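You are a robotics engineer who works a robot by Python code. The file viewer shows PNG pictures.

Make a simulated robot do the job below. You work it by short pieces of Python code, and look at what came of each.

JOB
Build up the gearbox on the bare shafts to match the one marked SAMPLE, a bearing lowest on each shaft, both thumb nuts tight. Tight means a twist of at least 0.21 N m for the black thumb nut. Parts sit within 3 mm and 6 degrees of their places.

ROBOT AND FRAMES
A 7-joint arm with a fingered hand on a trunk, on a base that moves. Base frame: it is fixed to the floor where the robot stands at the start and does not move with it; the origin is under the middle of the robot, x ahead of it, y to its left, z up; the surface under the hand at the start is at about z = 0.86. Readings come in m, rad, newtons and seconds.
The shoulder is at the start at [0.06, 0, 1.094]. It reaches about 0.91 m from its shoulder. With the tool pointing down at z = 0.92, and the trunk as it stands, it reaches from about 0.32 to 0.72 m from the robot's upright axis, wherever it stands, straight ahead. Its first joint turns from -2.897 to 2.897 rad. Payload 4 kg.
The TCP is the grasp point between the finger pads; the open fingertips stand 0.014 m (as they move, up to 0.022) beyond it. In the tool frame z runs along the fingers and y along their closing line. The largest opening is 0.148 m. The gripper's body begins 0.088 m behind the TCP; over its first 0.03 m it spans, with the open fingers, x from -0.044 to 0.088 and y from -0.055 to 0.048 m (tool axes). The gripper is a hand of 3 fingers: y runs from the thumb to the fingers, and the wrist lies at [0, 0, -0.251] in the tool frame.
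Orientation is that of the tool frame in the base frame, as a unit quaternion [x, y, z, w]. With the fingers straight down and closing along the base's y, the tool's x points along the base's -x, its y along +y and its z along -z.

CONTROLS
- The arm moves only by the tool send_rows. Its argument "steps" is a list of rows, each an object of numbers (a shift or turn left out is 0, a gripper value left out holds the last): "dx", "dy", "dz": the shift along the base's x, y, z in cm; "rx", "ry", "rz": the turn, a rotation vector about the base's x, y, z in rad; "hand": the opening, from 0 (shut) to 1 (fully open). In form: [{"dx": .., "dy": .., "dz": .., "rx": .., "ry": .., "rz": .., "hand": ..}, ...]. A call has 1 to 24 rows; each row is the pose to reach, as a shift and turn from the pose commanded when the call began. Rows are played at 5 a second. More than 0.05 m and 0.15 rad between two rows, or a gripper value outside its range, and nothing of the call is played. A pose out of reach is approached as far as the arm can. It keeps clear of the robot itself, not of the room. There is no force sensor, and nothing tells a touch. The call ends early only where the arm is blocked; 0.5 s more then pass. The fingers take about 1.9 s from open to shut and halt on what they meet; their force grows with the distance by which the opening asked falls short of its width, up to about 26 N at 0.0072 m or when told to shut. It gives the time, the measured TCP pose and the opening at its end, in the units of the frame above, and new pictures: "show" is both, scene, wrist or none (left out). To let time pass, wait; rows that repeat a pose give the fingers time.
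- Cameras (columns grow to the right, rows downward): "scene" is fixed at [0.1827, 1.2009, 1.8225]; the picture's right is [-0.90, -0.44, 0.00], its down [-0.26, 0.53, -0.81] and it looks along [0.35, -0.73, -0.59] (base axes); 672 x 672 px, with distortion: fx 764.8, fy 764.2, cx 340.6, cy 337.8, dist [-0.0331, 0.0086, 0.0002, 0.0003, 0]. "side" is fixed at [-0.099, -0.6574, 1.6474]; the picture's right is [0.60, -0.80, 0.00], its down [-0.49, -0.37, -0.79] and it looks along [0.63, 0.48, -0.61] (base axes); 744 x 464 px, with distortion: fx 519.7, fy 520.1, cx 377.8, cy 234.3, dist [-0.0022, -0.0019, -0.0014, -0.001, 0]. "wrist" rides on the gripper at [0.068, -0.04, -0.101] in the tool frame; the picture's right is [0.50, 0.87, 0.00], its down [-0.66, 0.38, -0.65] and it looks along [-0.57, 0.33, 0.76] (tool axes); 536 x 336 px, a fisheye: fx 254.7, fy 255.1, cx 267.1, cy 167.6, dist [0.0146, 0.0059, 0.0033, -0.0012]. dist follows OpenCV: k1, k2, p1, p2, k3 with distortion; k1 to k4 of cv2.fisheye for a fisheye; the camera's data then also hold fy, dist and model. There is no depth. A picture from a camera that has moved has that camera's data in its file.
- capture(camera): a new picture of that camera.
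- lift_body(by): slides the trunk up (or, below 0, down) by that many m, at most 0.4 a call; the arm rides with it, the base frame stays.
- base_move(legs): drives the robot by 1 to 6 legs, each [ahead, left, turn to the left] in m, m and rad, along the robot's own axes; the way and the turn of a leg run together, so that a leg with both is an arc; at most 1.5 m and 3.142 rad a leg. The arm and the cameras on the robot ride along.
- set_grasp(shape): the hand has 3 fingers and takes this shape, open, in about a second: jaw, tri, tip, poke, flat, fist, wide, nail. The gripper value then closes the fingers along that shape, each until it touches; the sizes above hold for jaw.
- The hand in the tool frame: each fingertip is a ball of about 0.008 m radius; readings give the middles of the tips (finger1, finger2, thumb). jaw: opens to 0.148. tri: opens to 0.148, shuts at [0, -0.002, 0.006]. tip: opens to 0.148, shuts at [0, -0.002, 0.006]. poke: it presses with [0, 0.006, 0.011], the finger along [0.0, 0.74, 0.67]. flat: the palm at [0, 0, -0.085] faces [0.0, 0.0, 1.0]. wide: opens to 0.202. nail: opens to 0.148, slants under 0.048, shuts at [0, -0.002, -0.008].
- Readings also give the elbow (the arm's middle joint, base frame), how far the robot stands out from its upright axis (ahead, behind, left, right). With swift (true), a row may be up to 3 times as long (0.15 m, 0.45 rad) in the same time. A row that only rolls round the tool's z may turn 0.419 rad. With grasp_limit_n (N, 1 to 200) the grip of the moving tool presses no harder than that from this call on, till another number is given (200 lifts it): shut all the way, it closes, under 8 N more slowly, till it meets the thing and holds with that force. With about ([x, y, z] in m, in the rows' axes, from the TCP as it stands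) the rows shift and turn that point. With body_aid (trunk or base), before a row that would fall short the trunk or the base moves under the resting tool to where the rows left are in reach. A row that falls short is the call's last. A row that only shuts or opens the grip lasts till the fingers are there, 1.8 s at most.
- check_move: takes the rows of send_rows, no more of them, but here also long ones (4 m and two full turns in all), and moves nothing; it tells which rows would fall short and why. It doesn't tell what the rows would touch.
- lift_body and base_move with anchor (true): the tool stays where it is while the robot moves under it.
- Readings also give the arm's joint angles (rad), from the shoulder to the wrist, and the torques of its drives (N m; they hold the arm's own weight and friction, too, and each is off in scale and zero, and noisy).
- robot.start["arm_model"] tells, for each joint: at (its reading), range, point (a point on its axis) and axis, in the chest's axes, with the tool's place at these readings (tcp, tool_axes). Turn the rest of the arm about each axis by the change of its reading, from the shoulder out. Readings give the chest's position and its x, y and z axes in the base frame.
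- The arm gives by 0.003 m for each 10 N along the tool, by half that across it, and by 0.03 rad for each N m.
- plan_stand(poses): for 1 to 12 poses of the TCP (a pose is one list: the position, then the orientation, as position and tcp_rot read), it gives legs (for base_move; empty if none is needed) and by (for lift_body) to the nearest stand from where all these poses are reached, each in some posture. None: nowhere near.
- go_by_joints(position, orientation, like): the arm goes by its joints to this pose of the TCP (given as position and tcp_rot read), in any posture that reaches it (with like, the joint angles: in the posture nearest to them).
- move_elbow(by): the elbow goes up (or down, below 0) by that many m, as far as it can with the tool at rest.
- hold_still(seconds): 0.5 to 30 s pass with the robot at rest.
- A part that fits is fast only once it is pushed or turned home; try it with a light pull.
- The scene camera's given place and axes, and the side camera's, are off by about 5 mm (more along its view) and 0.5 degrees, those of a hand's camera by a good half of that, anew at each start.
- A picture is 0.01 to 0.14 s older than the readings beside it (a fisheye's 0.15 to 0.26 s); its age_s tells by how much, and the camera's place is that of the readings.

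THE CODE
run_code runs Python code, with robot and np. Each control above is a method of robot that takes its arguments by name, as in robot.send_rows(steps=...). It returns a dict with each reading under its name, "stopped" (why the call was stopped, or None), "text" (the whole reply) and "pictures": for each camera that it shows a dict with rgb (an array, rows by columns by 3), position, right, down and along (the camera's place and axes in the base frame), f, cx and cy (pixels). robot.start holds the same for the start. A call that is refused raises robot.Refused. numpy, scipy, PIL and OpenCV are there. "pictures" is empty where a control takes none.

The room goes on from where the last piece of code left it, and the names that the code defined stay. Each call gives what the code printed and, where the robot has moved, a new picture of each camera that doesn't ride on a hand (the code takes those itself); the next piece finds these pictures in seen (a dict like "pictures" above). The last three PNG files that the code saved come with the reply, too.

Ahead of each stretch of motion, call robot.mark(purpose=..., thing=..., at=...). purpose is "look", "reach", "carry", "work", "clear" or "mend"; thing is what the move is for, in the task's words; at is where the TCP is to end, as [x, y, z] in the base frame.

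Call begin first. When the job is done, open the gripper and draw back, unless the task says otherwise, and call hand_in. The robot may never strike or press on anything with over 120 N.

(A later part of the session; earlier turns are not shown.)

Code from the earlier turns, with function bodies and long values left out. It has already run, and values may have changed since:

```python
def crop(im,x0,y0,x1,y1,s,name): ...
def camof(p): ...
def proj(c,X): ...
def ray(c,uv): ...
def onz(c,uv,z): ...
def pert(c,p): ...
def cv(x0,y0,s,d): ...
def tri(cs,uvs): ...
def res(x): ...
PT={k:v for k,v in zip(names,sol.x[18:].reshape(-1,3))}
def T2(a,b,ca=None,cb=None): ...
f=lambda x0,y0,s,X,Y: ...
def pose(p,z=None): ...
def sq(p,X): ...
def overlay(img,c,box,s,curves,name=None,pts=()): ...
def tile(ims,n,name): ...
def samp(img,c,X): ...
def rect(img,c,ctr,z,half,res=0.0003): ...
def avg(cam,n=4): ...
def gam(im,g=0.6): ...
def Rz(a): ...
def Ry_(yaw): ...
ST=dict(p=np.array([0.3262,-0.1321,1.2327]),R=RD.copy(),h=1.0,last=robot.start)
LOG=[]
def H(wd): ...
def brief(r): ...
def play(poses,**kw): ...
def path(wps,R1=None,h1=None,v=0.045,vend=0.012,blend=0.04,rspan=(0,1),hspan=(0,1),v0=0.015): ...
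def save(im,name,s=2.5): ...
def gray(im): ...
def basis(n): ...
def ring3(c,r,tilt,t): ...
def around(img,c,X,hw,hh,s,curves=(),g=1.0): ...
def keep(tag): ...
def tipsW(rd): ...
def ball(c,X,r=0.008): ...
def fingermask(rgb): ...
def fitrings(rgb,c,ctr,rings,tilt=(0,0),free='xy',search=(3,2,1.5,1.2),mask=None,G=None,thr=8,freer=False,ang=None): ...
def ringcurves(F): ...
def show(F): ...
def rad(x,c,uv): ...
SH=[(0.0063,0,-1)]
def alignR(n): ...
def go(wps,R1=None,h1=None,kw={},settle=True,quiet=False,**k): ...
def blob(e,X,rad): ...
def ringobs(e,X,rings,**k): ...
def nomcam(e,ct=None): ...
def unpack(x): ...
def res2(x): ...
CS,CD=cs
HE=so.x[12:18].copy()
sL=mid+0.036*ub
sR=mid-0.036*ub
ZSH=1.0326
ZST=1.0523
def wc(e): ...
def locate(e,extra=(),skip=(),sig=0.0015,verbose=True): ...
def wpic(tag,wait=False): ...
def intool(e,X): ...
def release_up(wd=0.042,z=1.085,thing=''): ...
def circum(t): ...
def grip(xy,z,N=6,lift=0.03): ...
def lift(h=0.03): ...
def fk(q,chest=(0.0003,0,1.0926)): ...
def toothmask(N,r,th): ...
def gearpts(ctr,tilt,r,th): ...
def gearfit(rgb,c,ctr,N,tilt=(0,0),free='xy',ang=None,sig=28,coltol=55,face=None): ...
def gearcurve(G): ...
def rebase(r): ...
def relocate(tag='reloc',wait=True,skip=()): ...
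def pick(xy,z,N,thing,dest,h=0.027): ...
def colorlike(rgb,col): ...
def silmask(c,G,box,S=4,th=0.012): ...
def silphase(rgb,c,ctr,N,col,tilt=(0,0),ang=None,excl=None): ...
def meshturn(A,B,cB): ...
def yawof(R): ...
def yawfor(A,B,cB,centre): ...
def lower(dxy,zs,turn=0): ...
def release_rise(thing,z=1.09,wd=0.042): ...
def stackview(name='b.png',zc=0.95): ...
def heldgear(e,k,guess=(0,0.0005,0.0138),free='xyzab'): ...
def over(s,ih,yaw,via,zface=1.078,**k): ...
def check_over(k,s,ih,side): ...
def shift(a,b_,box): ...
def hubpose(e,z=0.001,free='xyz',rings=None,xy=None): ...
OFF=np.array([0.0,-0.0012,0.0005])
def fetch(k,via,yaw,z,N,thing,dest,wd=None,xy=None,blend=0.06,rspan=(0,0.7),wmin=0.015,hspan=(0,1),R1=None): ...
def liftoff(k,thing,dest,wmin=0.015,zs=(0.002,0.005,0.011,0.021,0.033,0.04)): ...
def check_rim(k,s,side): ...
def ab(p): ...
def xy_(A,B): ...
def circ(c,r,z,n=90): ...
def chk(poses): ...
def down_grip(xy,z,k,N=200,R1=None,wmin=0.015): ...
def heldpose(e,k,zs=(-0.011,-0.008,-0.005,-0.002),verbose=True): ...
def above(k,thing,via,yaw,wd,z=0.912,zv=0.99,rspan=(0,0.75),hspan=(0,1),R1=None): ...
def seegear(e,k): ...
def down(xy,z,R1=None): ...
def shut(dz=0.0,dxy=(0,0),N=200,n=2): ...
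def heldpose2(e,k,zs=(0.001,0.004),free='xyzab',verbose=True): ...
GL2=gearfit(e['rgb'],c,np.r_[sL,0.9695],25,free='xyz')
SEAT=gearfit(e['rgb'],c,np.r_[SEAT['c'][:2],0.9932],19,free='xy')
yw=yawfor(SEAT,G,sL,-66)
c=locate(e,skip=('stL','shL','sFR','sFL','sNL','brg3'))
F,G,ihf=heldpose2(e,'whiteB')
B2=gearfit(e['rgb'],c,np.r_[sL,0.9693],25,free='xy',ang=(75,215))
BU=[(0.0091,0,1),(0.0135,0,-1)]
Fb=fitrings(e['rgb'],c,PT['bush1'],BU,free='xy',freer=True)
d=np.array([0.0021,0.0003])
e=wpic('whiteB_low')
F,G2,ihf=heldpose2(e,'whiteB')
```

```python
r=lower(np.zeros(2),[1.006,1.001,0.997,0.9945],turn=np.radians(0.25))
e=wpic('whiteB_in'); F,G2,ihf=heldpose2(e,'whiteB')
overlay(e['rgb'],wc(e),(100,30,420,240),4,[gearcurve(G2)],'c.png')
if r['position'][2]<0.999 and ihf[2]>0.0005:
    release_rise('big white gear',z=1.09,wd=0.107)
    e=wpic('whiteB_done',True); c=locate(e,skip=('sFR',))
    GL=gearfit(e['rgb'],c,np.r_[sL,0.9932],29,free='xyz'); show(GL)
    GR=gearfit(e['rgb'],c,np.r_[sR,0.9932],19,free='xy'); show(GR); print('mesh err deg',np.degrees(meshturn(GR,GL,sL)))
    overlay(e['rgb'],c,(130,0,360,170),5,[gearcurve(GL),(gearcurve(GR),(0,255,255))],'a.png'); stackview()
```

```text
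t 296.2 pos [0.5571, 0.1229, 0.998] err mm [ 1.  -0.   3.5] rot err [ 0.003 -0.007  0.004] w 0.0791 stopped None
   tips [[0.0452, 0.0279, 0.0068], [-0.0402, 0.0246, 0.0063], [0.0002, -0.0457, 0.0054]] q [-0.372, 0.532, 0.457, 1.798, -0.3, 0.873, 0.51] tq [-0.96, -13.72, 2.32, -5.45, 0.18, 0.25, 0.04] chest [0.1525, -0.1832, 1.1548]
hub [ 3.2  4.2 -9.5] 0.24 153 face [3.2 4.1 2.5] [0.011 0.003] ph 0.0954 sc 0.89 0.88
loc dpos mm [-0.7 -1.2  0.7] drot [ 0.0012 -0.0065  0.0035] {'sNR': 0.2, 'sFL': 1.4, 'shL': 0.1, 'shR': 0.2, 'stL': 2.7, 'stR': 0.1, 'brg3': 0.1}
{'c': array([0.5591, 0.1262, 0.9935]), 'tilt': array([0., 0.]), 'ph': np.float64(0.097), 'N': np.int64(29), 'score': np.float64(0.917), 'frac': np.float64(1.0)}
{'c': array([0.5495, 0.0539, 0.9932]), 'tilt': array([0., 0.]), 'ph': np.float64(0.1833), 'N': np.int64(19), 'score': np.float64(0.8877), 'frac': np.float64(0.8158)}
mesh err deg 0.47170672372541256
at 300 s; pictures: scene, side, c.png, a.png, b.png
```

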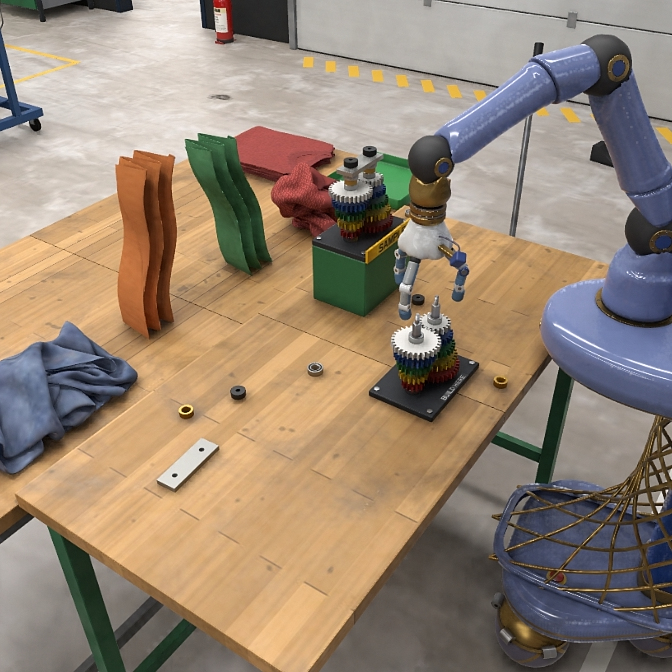

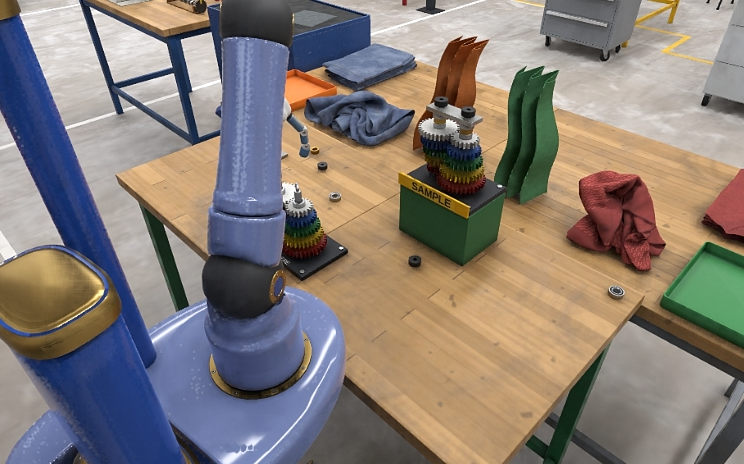

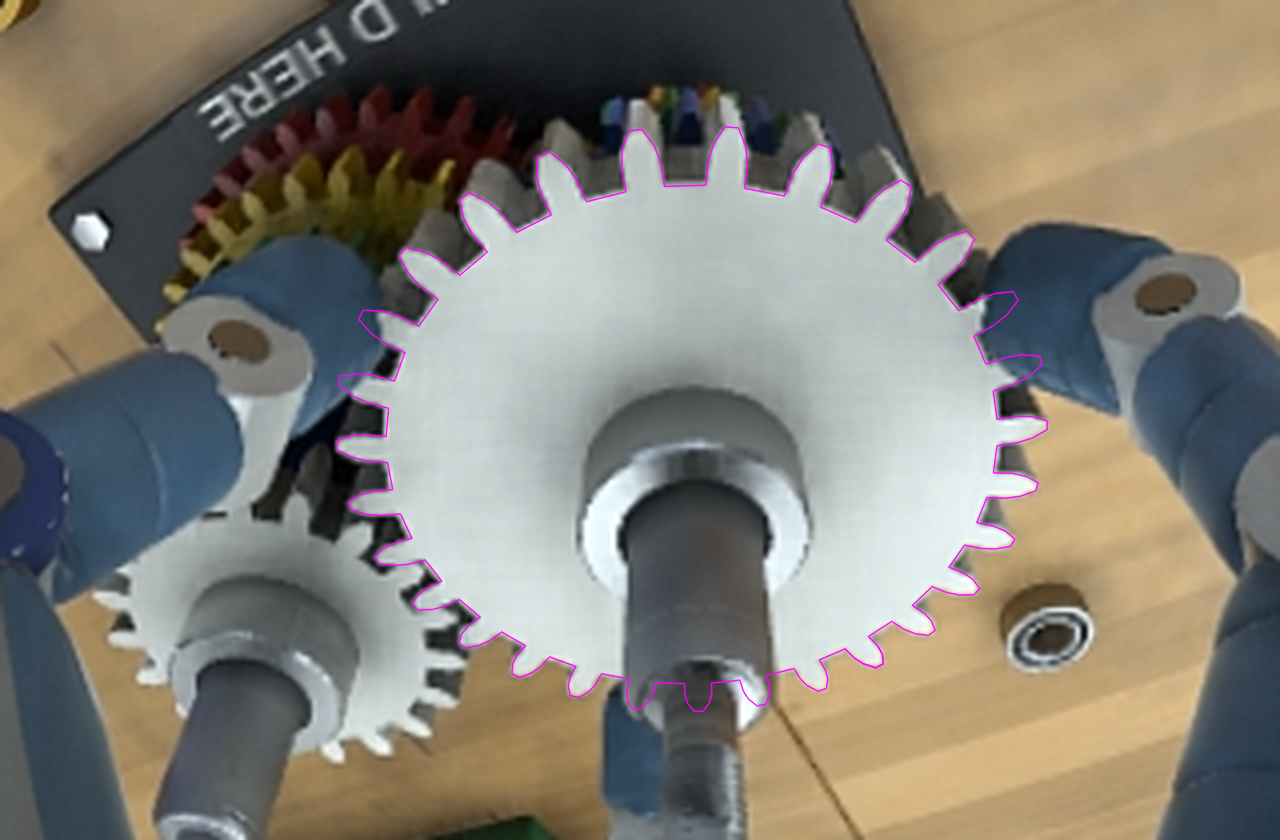

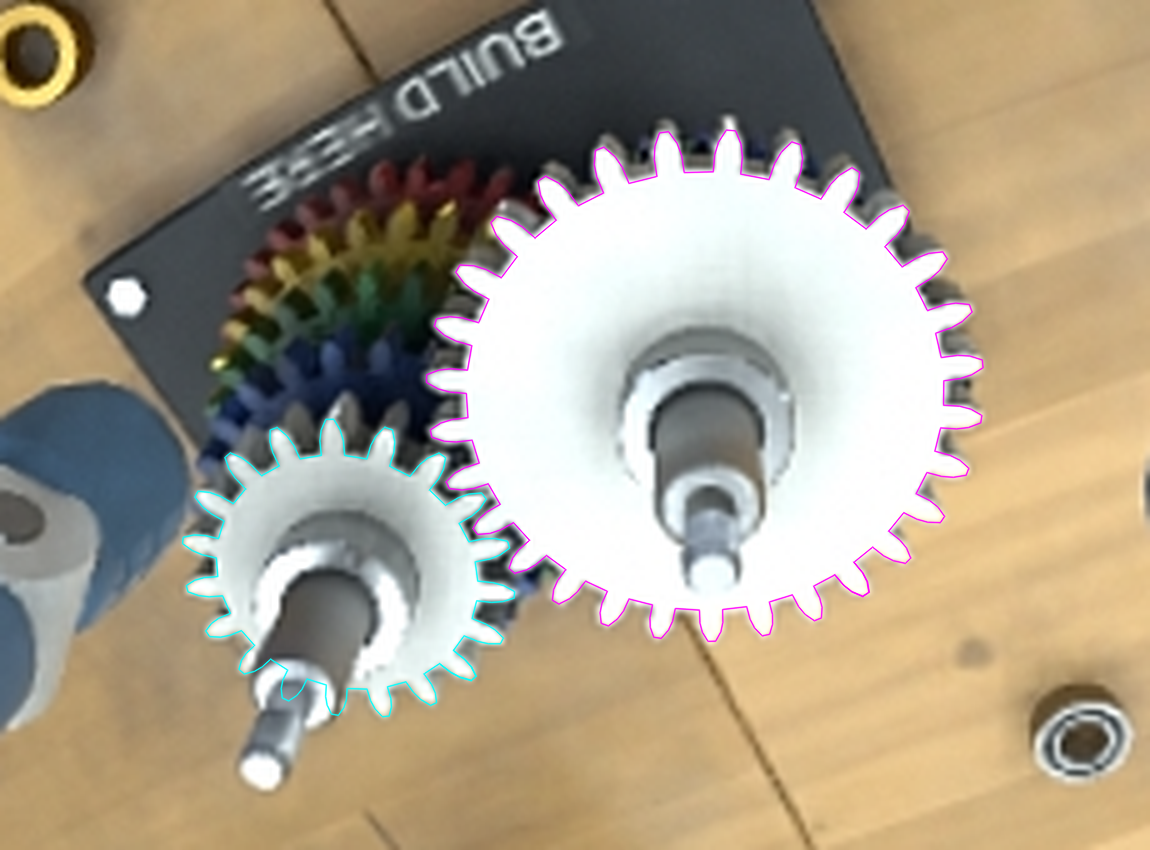

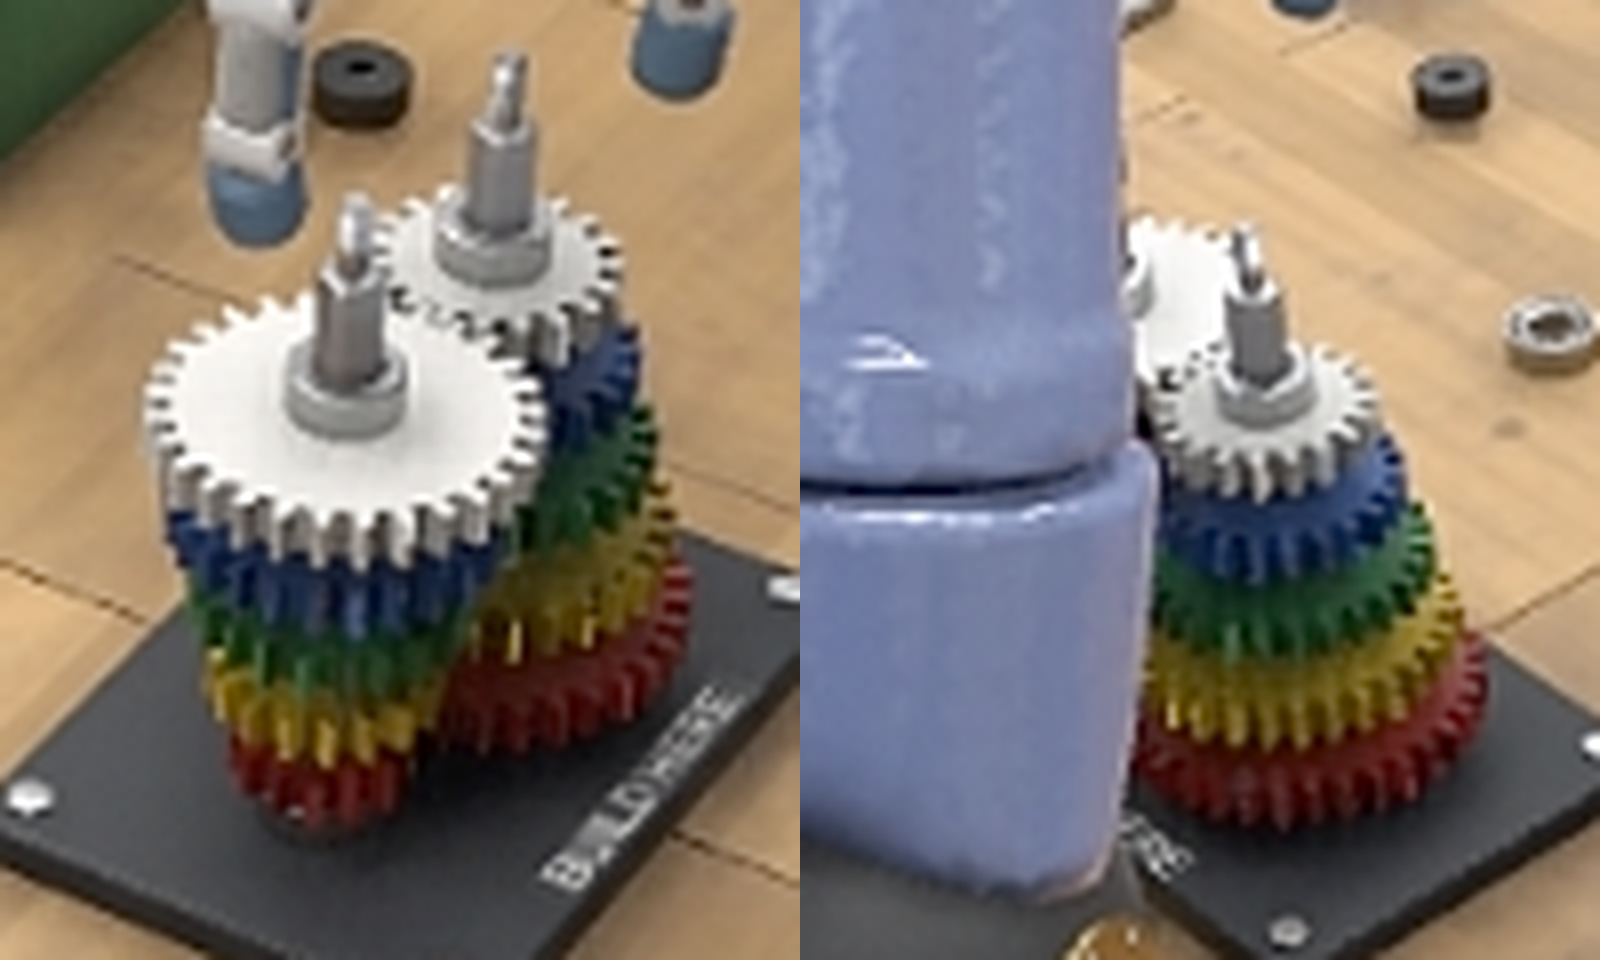

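```python
S=seen['scene']['rgb']; D=seen['side']['rgb']
X=(PT['smpL']+PT['smpR'])/2-[0,0,0.03]
tile([around(S,CS,X,40,35,10,g=0.85),around(D,CD,X,40,35,10,g=0.85)],2,'a.png')
x=[x for x in LOG if x['tag']=='whiteS_lost'][-1]; crop(x['rgb'],0,190,120,336,7,'b.png')
```

```text
at 300 s; pictures: a.png, b.png
```

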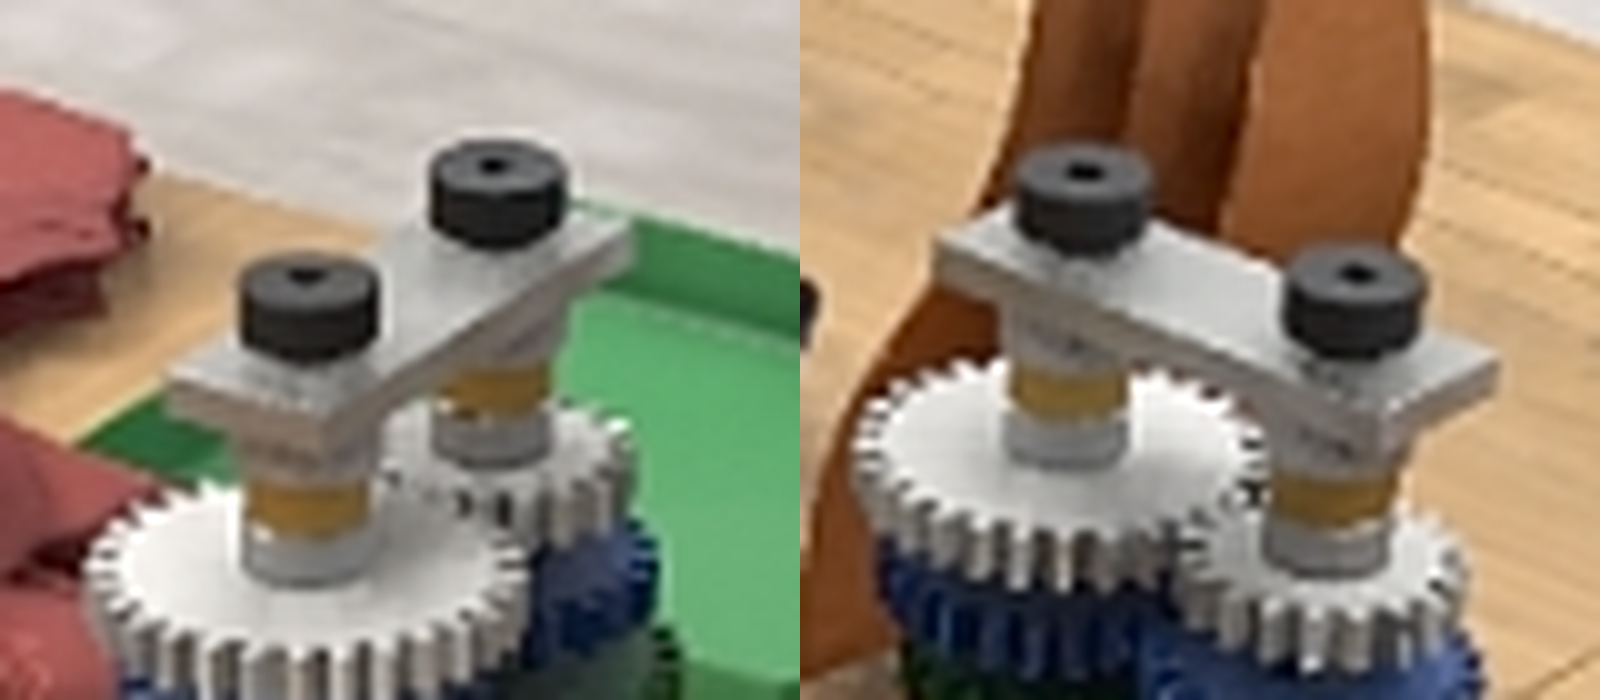

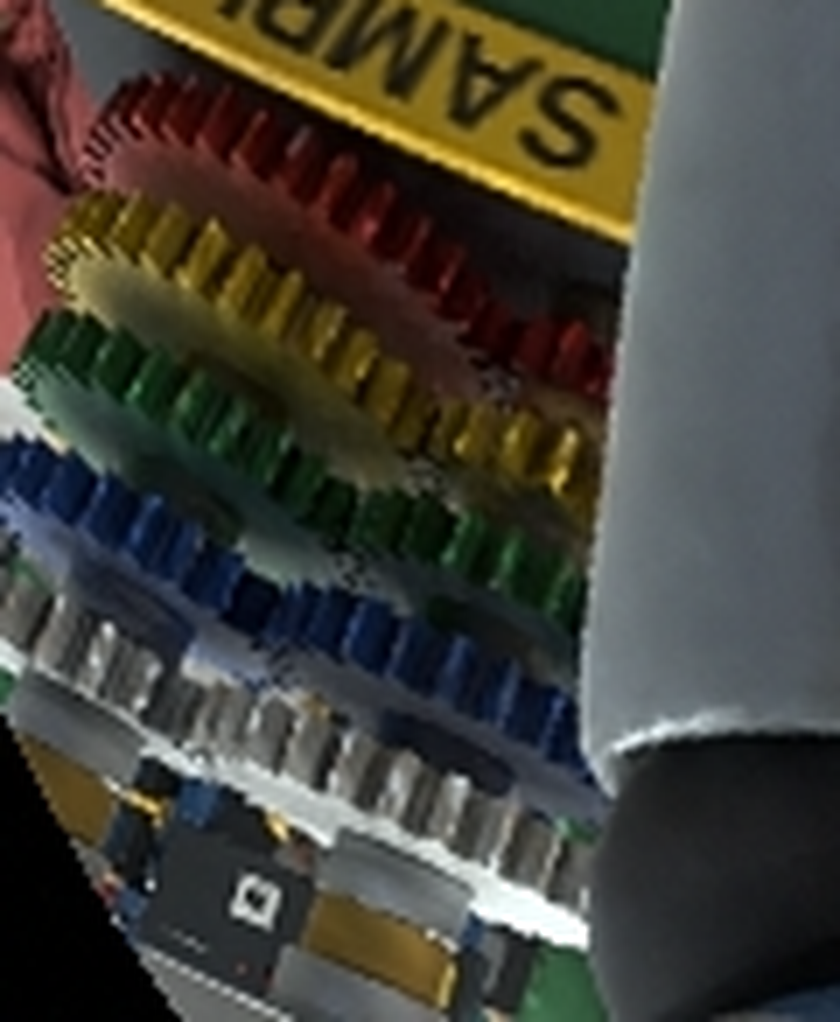

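```python
PT['bush1']=np.array([0.4157,0.0200,0.8730]); OFF[:]=[0.0,-0.0005,0.0012]
g=PT['bush1']; chk([([0.46,0.05,1.09],Ry_(-85)),([g[0],g[1],0.98],Ry_(-108)),([g[0],g[1],0.874],Ry_(-108))])
e=above('bush1','brass bush',[[0.465,0.055,1.09]],-108,0.040,z=0.905,zv=0.98,rspan=(0,0.8))
def seering(e,k,rings,free='xyz'):
    c=wc(e); F=fitrings(e['rgb'],c,PT[k]-OFF,rings,free='xy',search=(5,4,3)); F=fitrings(e['rgb'],c,F['c'],rings,free=free,search=(2,1.5,1.2))
    X=ST['p']+ST['R']@intool(e,F['c']); print('top cmd-frame',X.round(4),round(F['med'],2),F['n'],F['tilt'].round(3))
    overlay(e['rgb'],c,(120,20,420,240),4,ringcurves(F),'a.png'); return X,F
X,F=seering(e,'bush1',BU)
```

```text
every row is in reach
fingertips at the last pose, as now bent (base frame): [[0.462, 0.061, 0.87], [0.43, -0.04, 0.87], [0.358, 0.038, 0.869]]
t 302.6 pos [0.4173, 0.0204, 0.9056] err mm [ 1.6 -0.1  0.6] rot err [-0.004 -0.005  0.009] w 0.0406 stopped None
   tips [[0.024, 0.0138, 0.0063], [-0.024, 0.0143, 0.0059], [-0.0002, -0.0266, 0.0063]] q [-0.522, 0.387, 0.286, 2.463, -0.36, 0.326, 1.438] tq [0.25, -9.47, 0.87, -3.48, -0.04, -0.03, 0.02] chest [0.1523, -0.1832, 1.1547]
top cmd-frame [0.4149 0.0219 0.8728] 0.11 222 [0. 0.]
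at 303 s; pictures: scene, side, a.png
```

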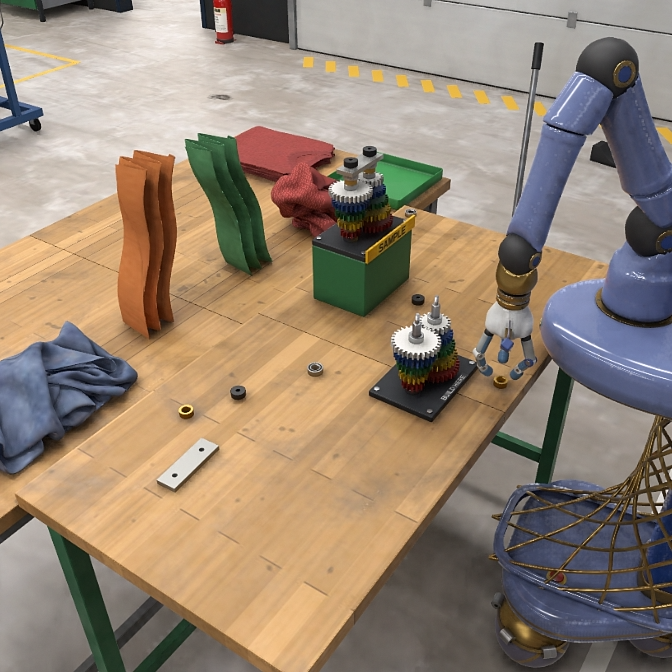

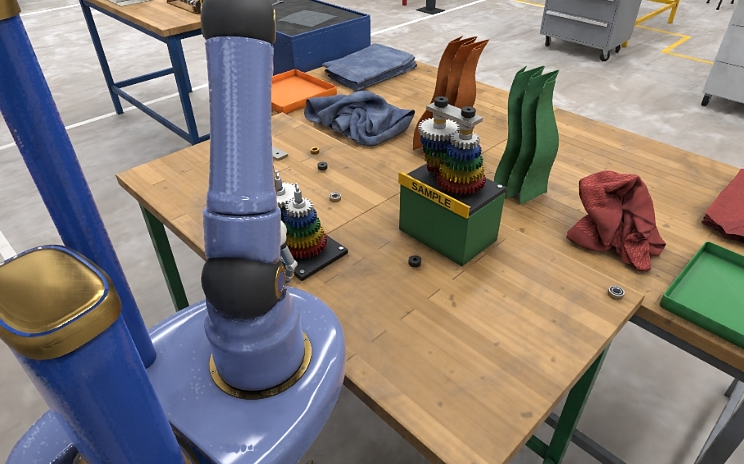

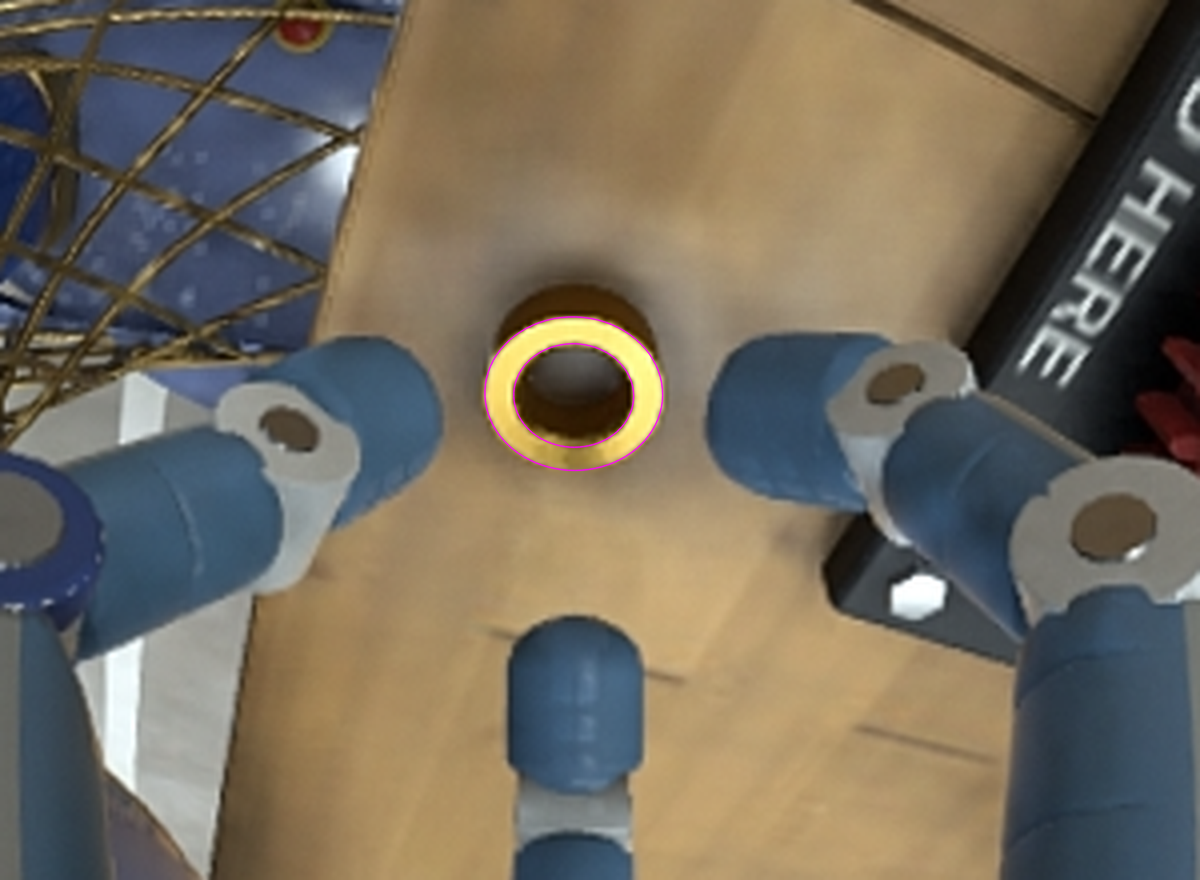

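```python
def heldring(e,rings,zs=(0.0,0.002,0.004),free='xyzab'):
    c=wc(e); o=e['cp']+(c['t']-pert(nomcam(e),HE)['t']); xy=circum(e['rd']['fingertips'])[0]; best=None; m=fingermask(e['rgb'])
    for z0 in zs:
        for dd in ((0,0),(0.0015,0),(-0.0015,0),(0,0.0015),(0,-0.0015)):
            try:
                F=fitrings(e['rgb'],c,o+e['cR']@np.r_[xy+np.array(dd),z0],rings,free='xy',mask=m,search=(3,2)); F=fitrings(e['rgb'],c,F['c'],rings,free=free,mask=m,search=(2,1.5,1.2))
            except Exception: continue
            if best is None or F['n']/(F['med']+.1)>best['n']/(best['med']+.1): best=F
    ih=intool(e,best['c']); print('top in hand mm',(ih*1000).round(1),'tilt',best['tilt'].round(3),'med',round(best['med'],2),'n',best['n'],'circ',(xy*1000).round(1))
    overlay(e['rgb'],c,(180,80,350,210),7,ringcurves(best),'a.png'); return best,ih
ps=path([[X[0],X[1]-0.0003,0.895],[X[0],X[1]-0.0003,0.8738]],None,None,blend=0.01,v0=0.010,vend=0.007); l=ps[-1]
r=play(ps+[(l[0],l[1],None),(l[0],l[1],0.0)]+[(l[0],l[1],None)]*2,grasp_limit_n=6); brief(r)
e=wpic('bush1_grip'); F,ih=heldring(e,BU)
if ih[2]<0.004 and r['gripper_width']>0.02:
    e=liftoff('bush1','brass bush',[sR[0],sR[1],1.018],wmin=0.018); F,ih=heldring(e,BU)
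```

```text
t 305.1 pos [0.4157, 0.0226, 0.8768] err mm [0.8 1.  3. ] rot err [-0.004 -0.005  0.009] w 0.0224 stopped None
   tips [[0.0154, 0.0096, 0.0057], [-0.0165, 0.0102, 0.0055], [-0.0004, -0.0205, 0.0062]] q [-0.625, 0.487, 0.183, 2.456, -0.422, 0.225, 1.508] tq [-0.05, -10.25, 0.44, -2.9, -0.09, 0.0, 0.03] chest [0.1523, -0.1832, 1.1547]
top in hand mm [-0.6 -1.1  1.6] tilt [ 0.004 -0.004] med 0.11 n 179 circ [-0.8 -1.1]
t 306.8 pos [0.4167, 0.0218, 0.9147] err mm [1.8 0.2 0.9] rot err [-0.004 -0.005  0.009] w 0.0225 stopped None
   tips [[0.0149, 0.0091, 0.0056], [-0.017, 0.0096, 0.0055], [-0.0004, -0.0205, 0.0062]] q [-0.475, 0.36, 0.342, 2.463, -0.361, 0.36, 1.445] tq [-0.02, -9.26, 0.52, -3.94, -0.04, -0.08, 0.01] chest [0.1523, -0.1832, 1.1545]
circum (array([-0.0012, -0.0013]), np.float64(0.01919408362416958))
top in hand mm [-0.3 -1.5  0.9] tilt [-0.017 -0.02 ] med 0.19 n 134 circ [-1.2 -1.3]
at 307 s; pictures: scene, side, a.png
```

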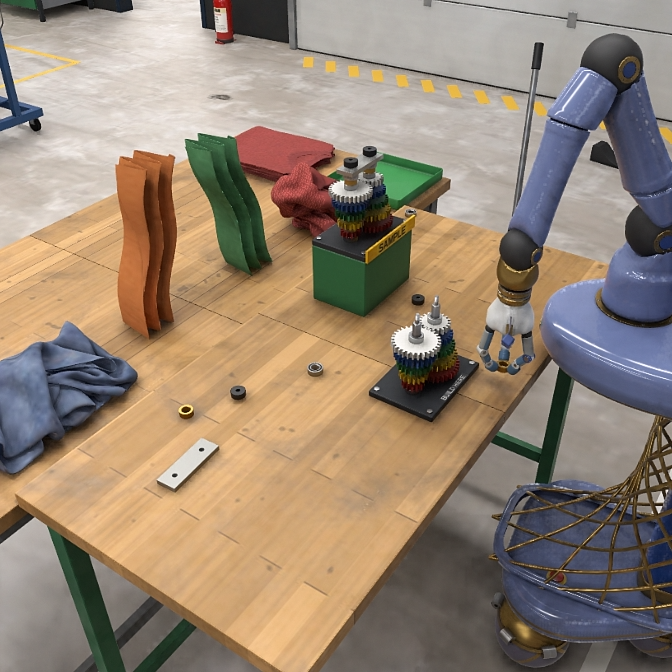

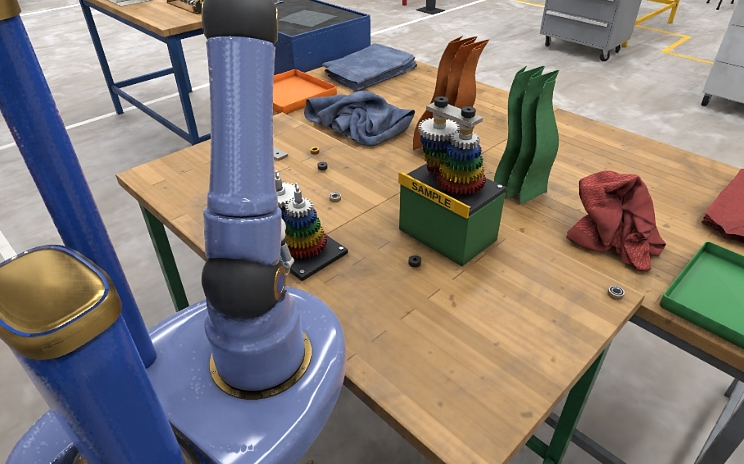

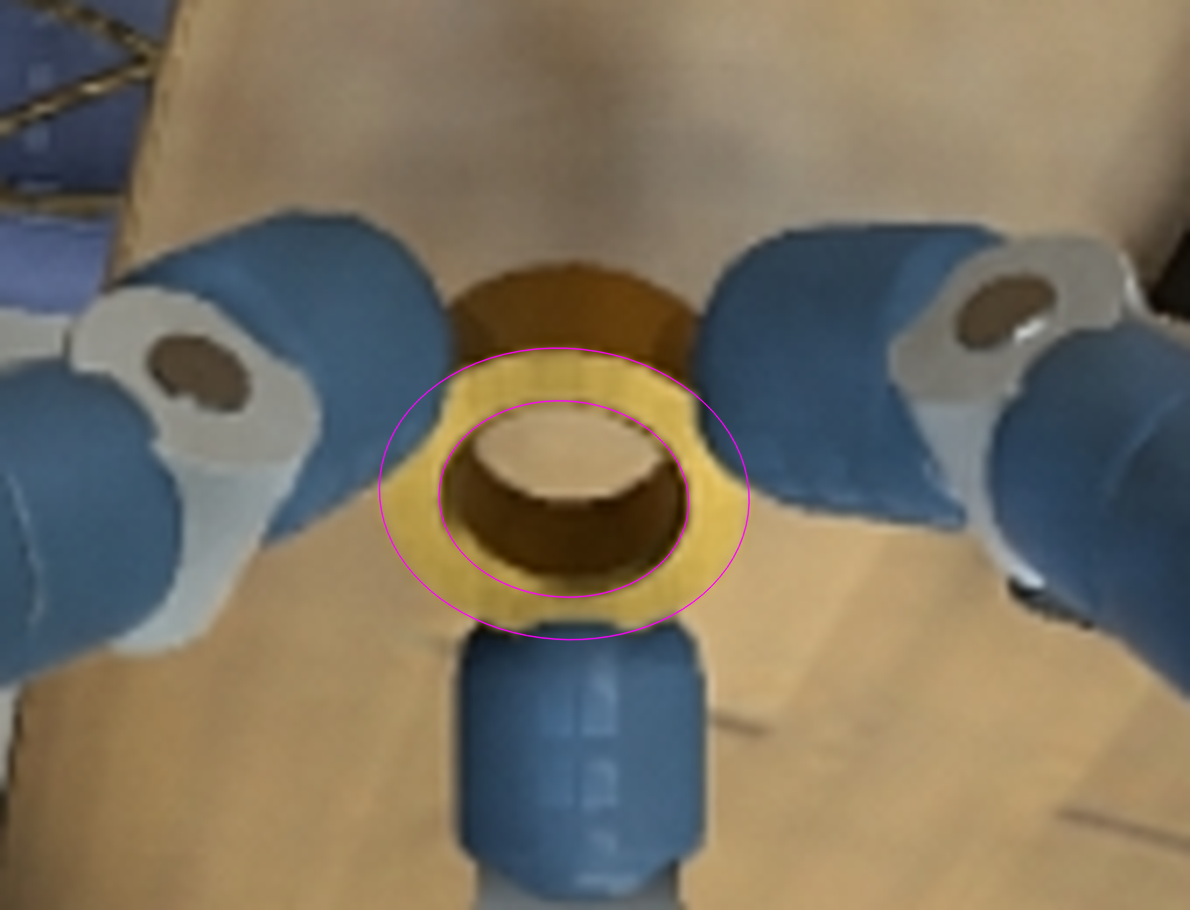

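```python
OFF[:]=[0.0006,-0.0008,0.0005]; p=ST['p']; ih=np.array([-0.0006,-0.0012,0.0014])
over(sR,ih,-108,[[p[0]+0.015,p[1]+0.004,1.085]],zface=1.073,v=0.038,v0=0.011,vend=0.011)
assert ST['last']['gripper_width']>0.018
e=wpic('bush1_over',True); c=locate(e,skip=('stR','shR')); F,ih=heldring(e,BU)
print('offset',((F['c'][:2]-sR)*1000).round(1),F['c'][2])
overlay(e['rgb'],c,(0,0,536,336),2.5,ringcurves(F),'a.png',pts=[PT[k] for k in ('sFR','sNR','sFL','sNL','stL','shL','stR')]);
```

```text
t 309.6 pos [0.5498, 0.0562, 1.0747] err mm [ 0.4 -0.3  0.8] rot err [-0.004 -0.005  0.009] w 0.0233 stopped None
   tips [[0.0149, 0.0091, 0.0056], [-0.017, 0.0096, 0.0055], [-0.0004, -0.0205, 0.0062]] q [-0.264, 0.284, 0.417, 1.878, -0.141, 1.009, 1.051] tq [-0.36, -11.41, 1.02, -6.41, -0.07, -0.11, 0.05] chest [0.1524, -0.1832, 1.1545]
loc dpos mm [-1.3  0.2 -0.9] drot [-0.0099 -0.0081  0.008 ] {'sFR': 4.7, 'sNR': 0.0, 'stL': 0.0, 'brg3': 0.0}
top in hand mm [-0.2 -1.8  0.5] tilt [-0.022 -0.001] med 0.2 n 144 circ [-1.2 -1.3]
offset [-0.9  0.6] 1.0732814296529576
at 310 s; pictures: scene, side, a.png
```

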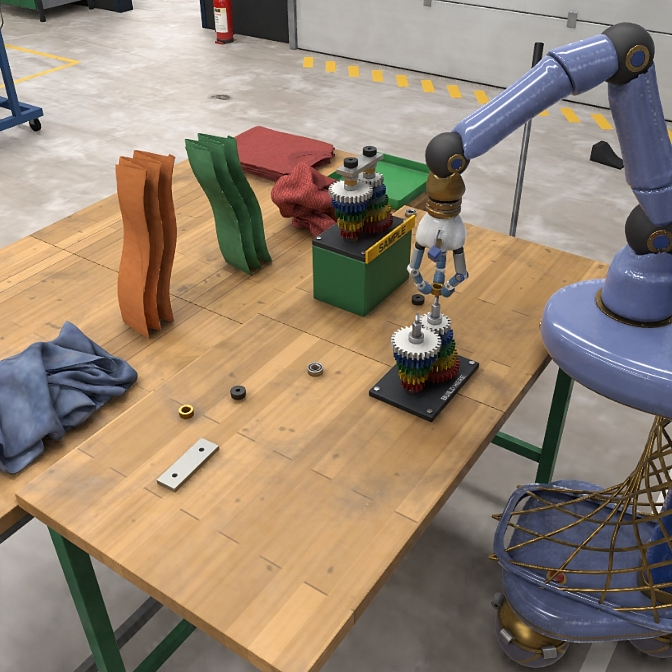

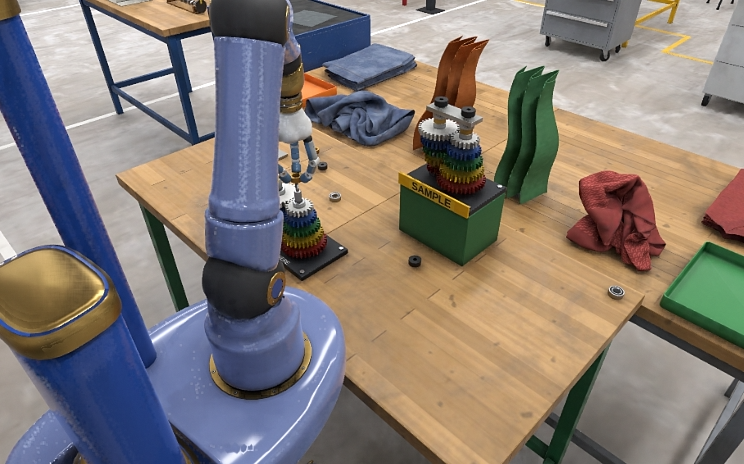

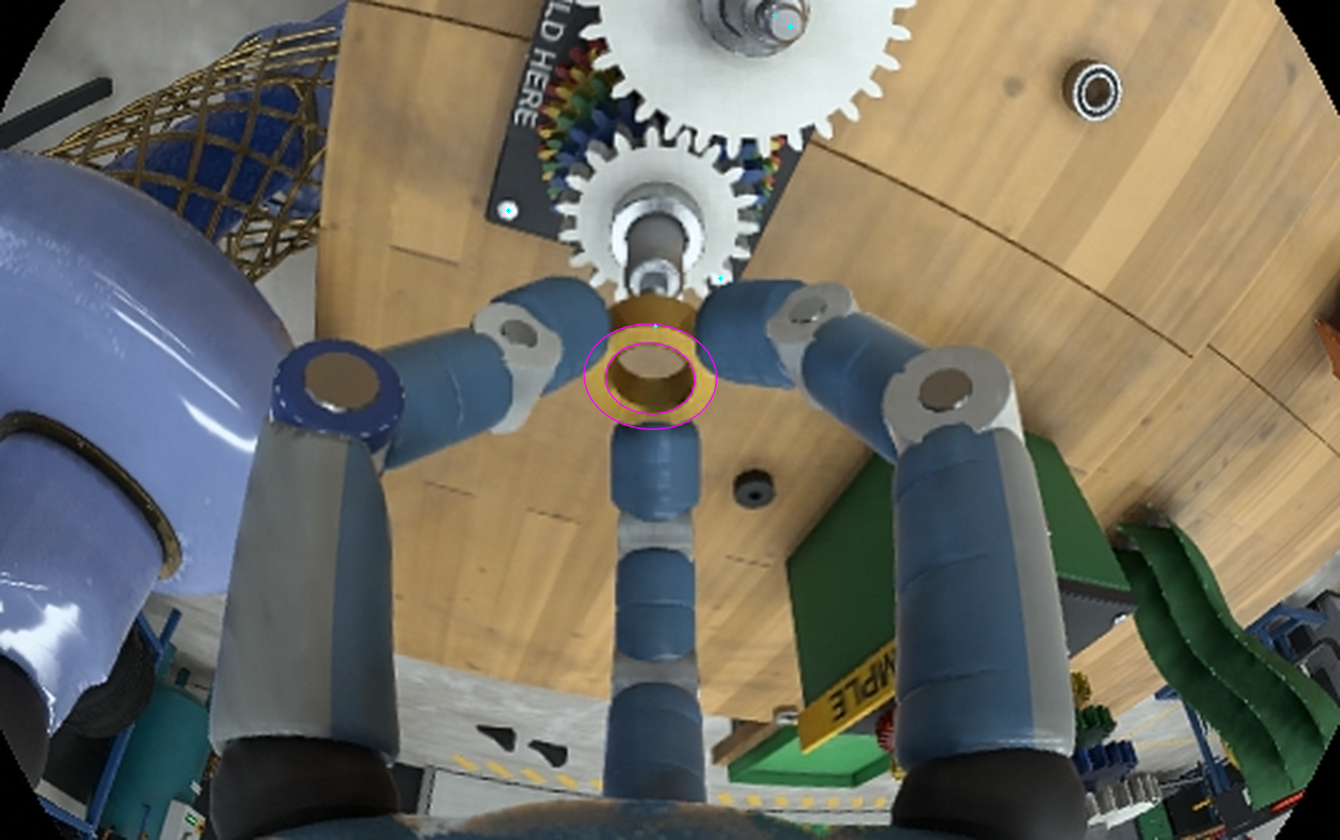

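```python
def shaftcurves(s):
    return [(circ(s,0.0063,ZSH),(0,255,255)),(circ(s,0.008,ZSH-0.0017),(0,255,255)),(circ(s,0.004,ZSH),(0,255,0)),(circ(s,0.003,ZST),(0,255,0))]
Fs=fitrings(e['rgb'],c,PT['shR'],SH,free='xy',ang=(10,190)); print('shoulder',(Fs['c'][:2]-sR)*1000,Fs['med'],Fs['n'])
Gs=gearfit(e['rgb'],c,np.r_[sR,0.9932],19,free='xy'); show(Gs)
Gl=gearfit(e['rgb'],c,np.r_[sL,0.9932],29,free='xy'); show(Gl)
im1=overlay(e['rgb'],c,(215,50,310,180),8,ringcurves(F)+shaftcurves(sR)+[(circ(sR,0.0091,1.0052),(255,255,0))])
im2=overlay(e['rgb'],c,(260,-30,355,100),8,shaftcurves(sL)+[(circ(sL,0.0091,1.0052),(255,255,0))])
tile([im1,im2],2,'a.png')
```

```text
shoulder [-0.2394  0.6495] 0.2980721486505647 120
{'c': array([0.5484, 0.0547, 0.9932]), 'tilt': array([0., 0.]), 'ph': np.float64(0.1833), 'N': np.int64(19), 'score': np.float64(0.8812), 'frac': np.float64(0.8333)}
{'c': array([0.5581, 0.1267, 0.9932]), 'tilt': array([0., 0.]), 'ph': np.float64(0.0963), 'N': np.int64(29), 'score': np.float64(0.905), 'frac': np.float64(0.4957)}
at 310 s; pictures: a.png
```

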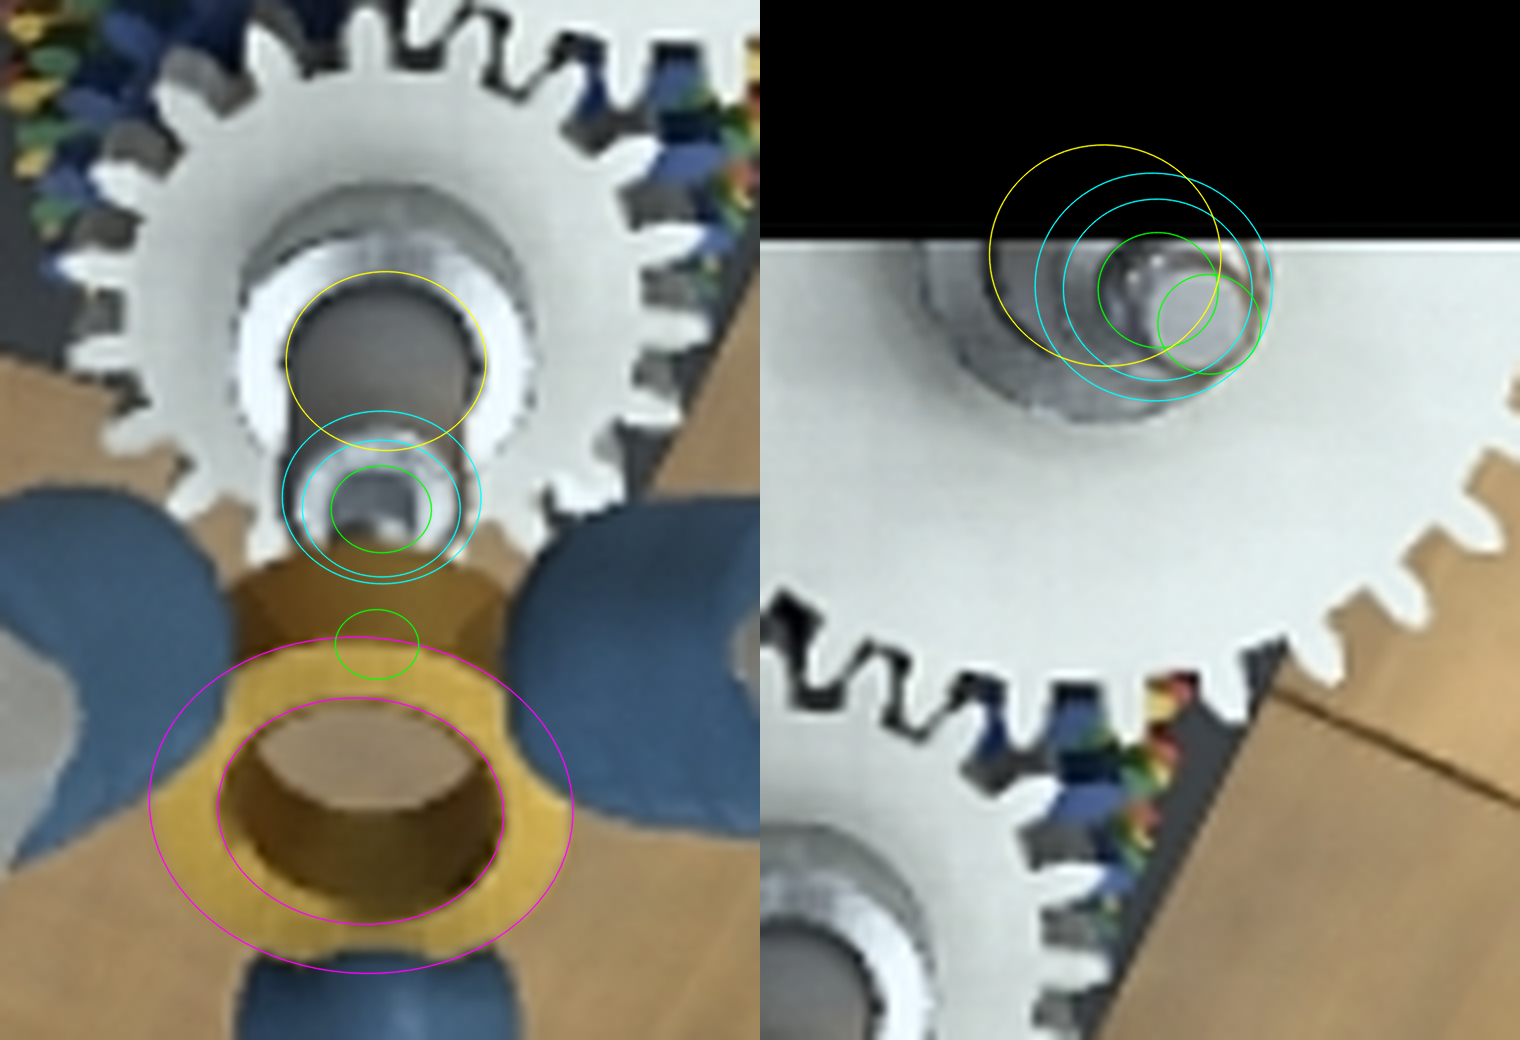

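```python
r=lower(np.array([0.0004,-0.0002]),[1.065,1.056,1.049,1.044,1.038,1.029,1.022,1.018])
e=wpic('bush1_low'); F,ih2=heldring(e,BU,free='xyz')
if r['position'][2]<1.023 and abs(ih2[2]-ih[2])<0.003:
    release_rise('brass bush',z=1.095,wd=0.044)
    e=wpic('bush1_done',True); c=locate(e,skip=('sFR','stL','shL'))
    Fb=fitrings(e['rgb'],c,np.r_[sR,1.0172],BU,free='xyz'); print(Fb['c'],Fb['med'],Fb['n'])
    overlay(e['rgb'],c,(190,30,340,170),7,ringcurves(Fb)+shaftcurves(sR),'a.png'); stackview(zc=0.98)
```

```text
t 311.9 pos [0.5505, 0.0568, 1.0213] err mm [0.7 0.5 3.3] rot err [-0.004 -0.005  0.009] w 0.0236 stopped None
   tips [[0.0149, 0.0091, 0.0056], [-0.017, 0.0096, 0.0055], [-0.0004, -0.0205, 0.0062]] q [-0.291, 0.37, 0.391, 1.948, -0.192, 0.86, 1.093] tq [-0.38, -9.74, 0.39, -4.65, -0.15, -0.26, 0.05] chest [0.1522, -0.1833, 1.1546]
top in hand mm [-0.4 -1.3  1.4] tilt [0. 0.] med 0.11 n 129 circ [-1.2 -1.3]
loc dpos mm [-0.7 -0.4  0.4] drot [-0.0061 -0.0043  0.0074] {'sNR': 0.1, 'shR': 0.4, 'stR': 0.2, 'brg3': 0.0}
[0.5487 0.0555 1.0202] 0.18894487703882706 156
at 315 s; pictures: scene, side, a.png, b.png
```

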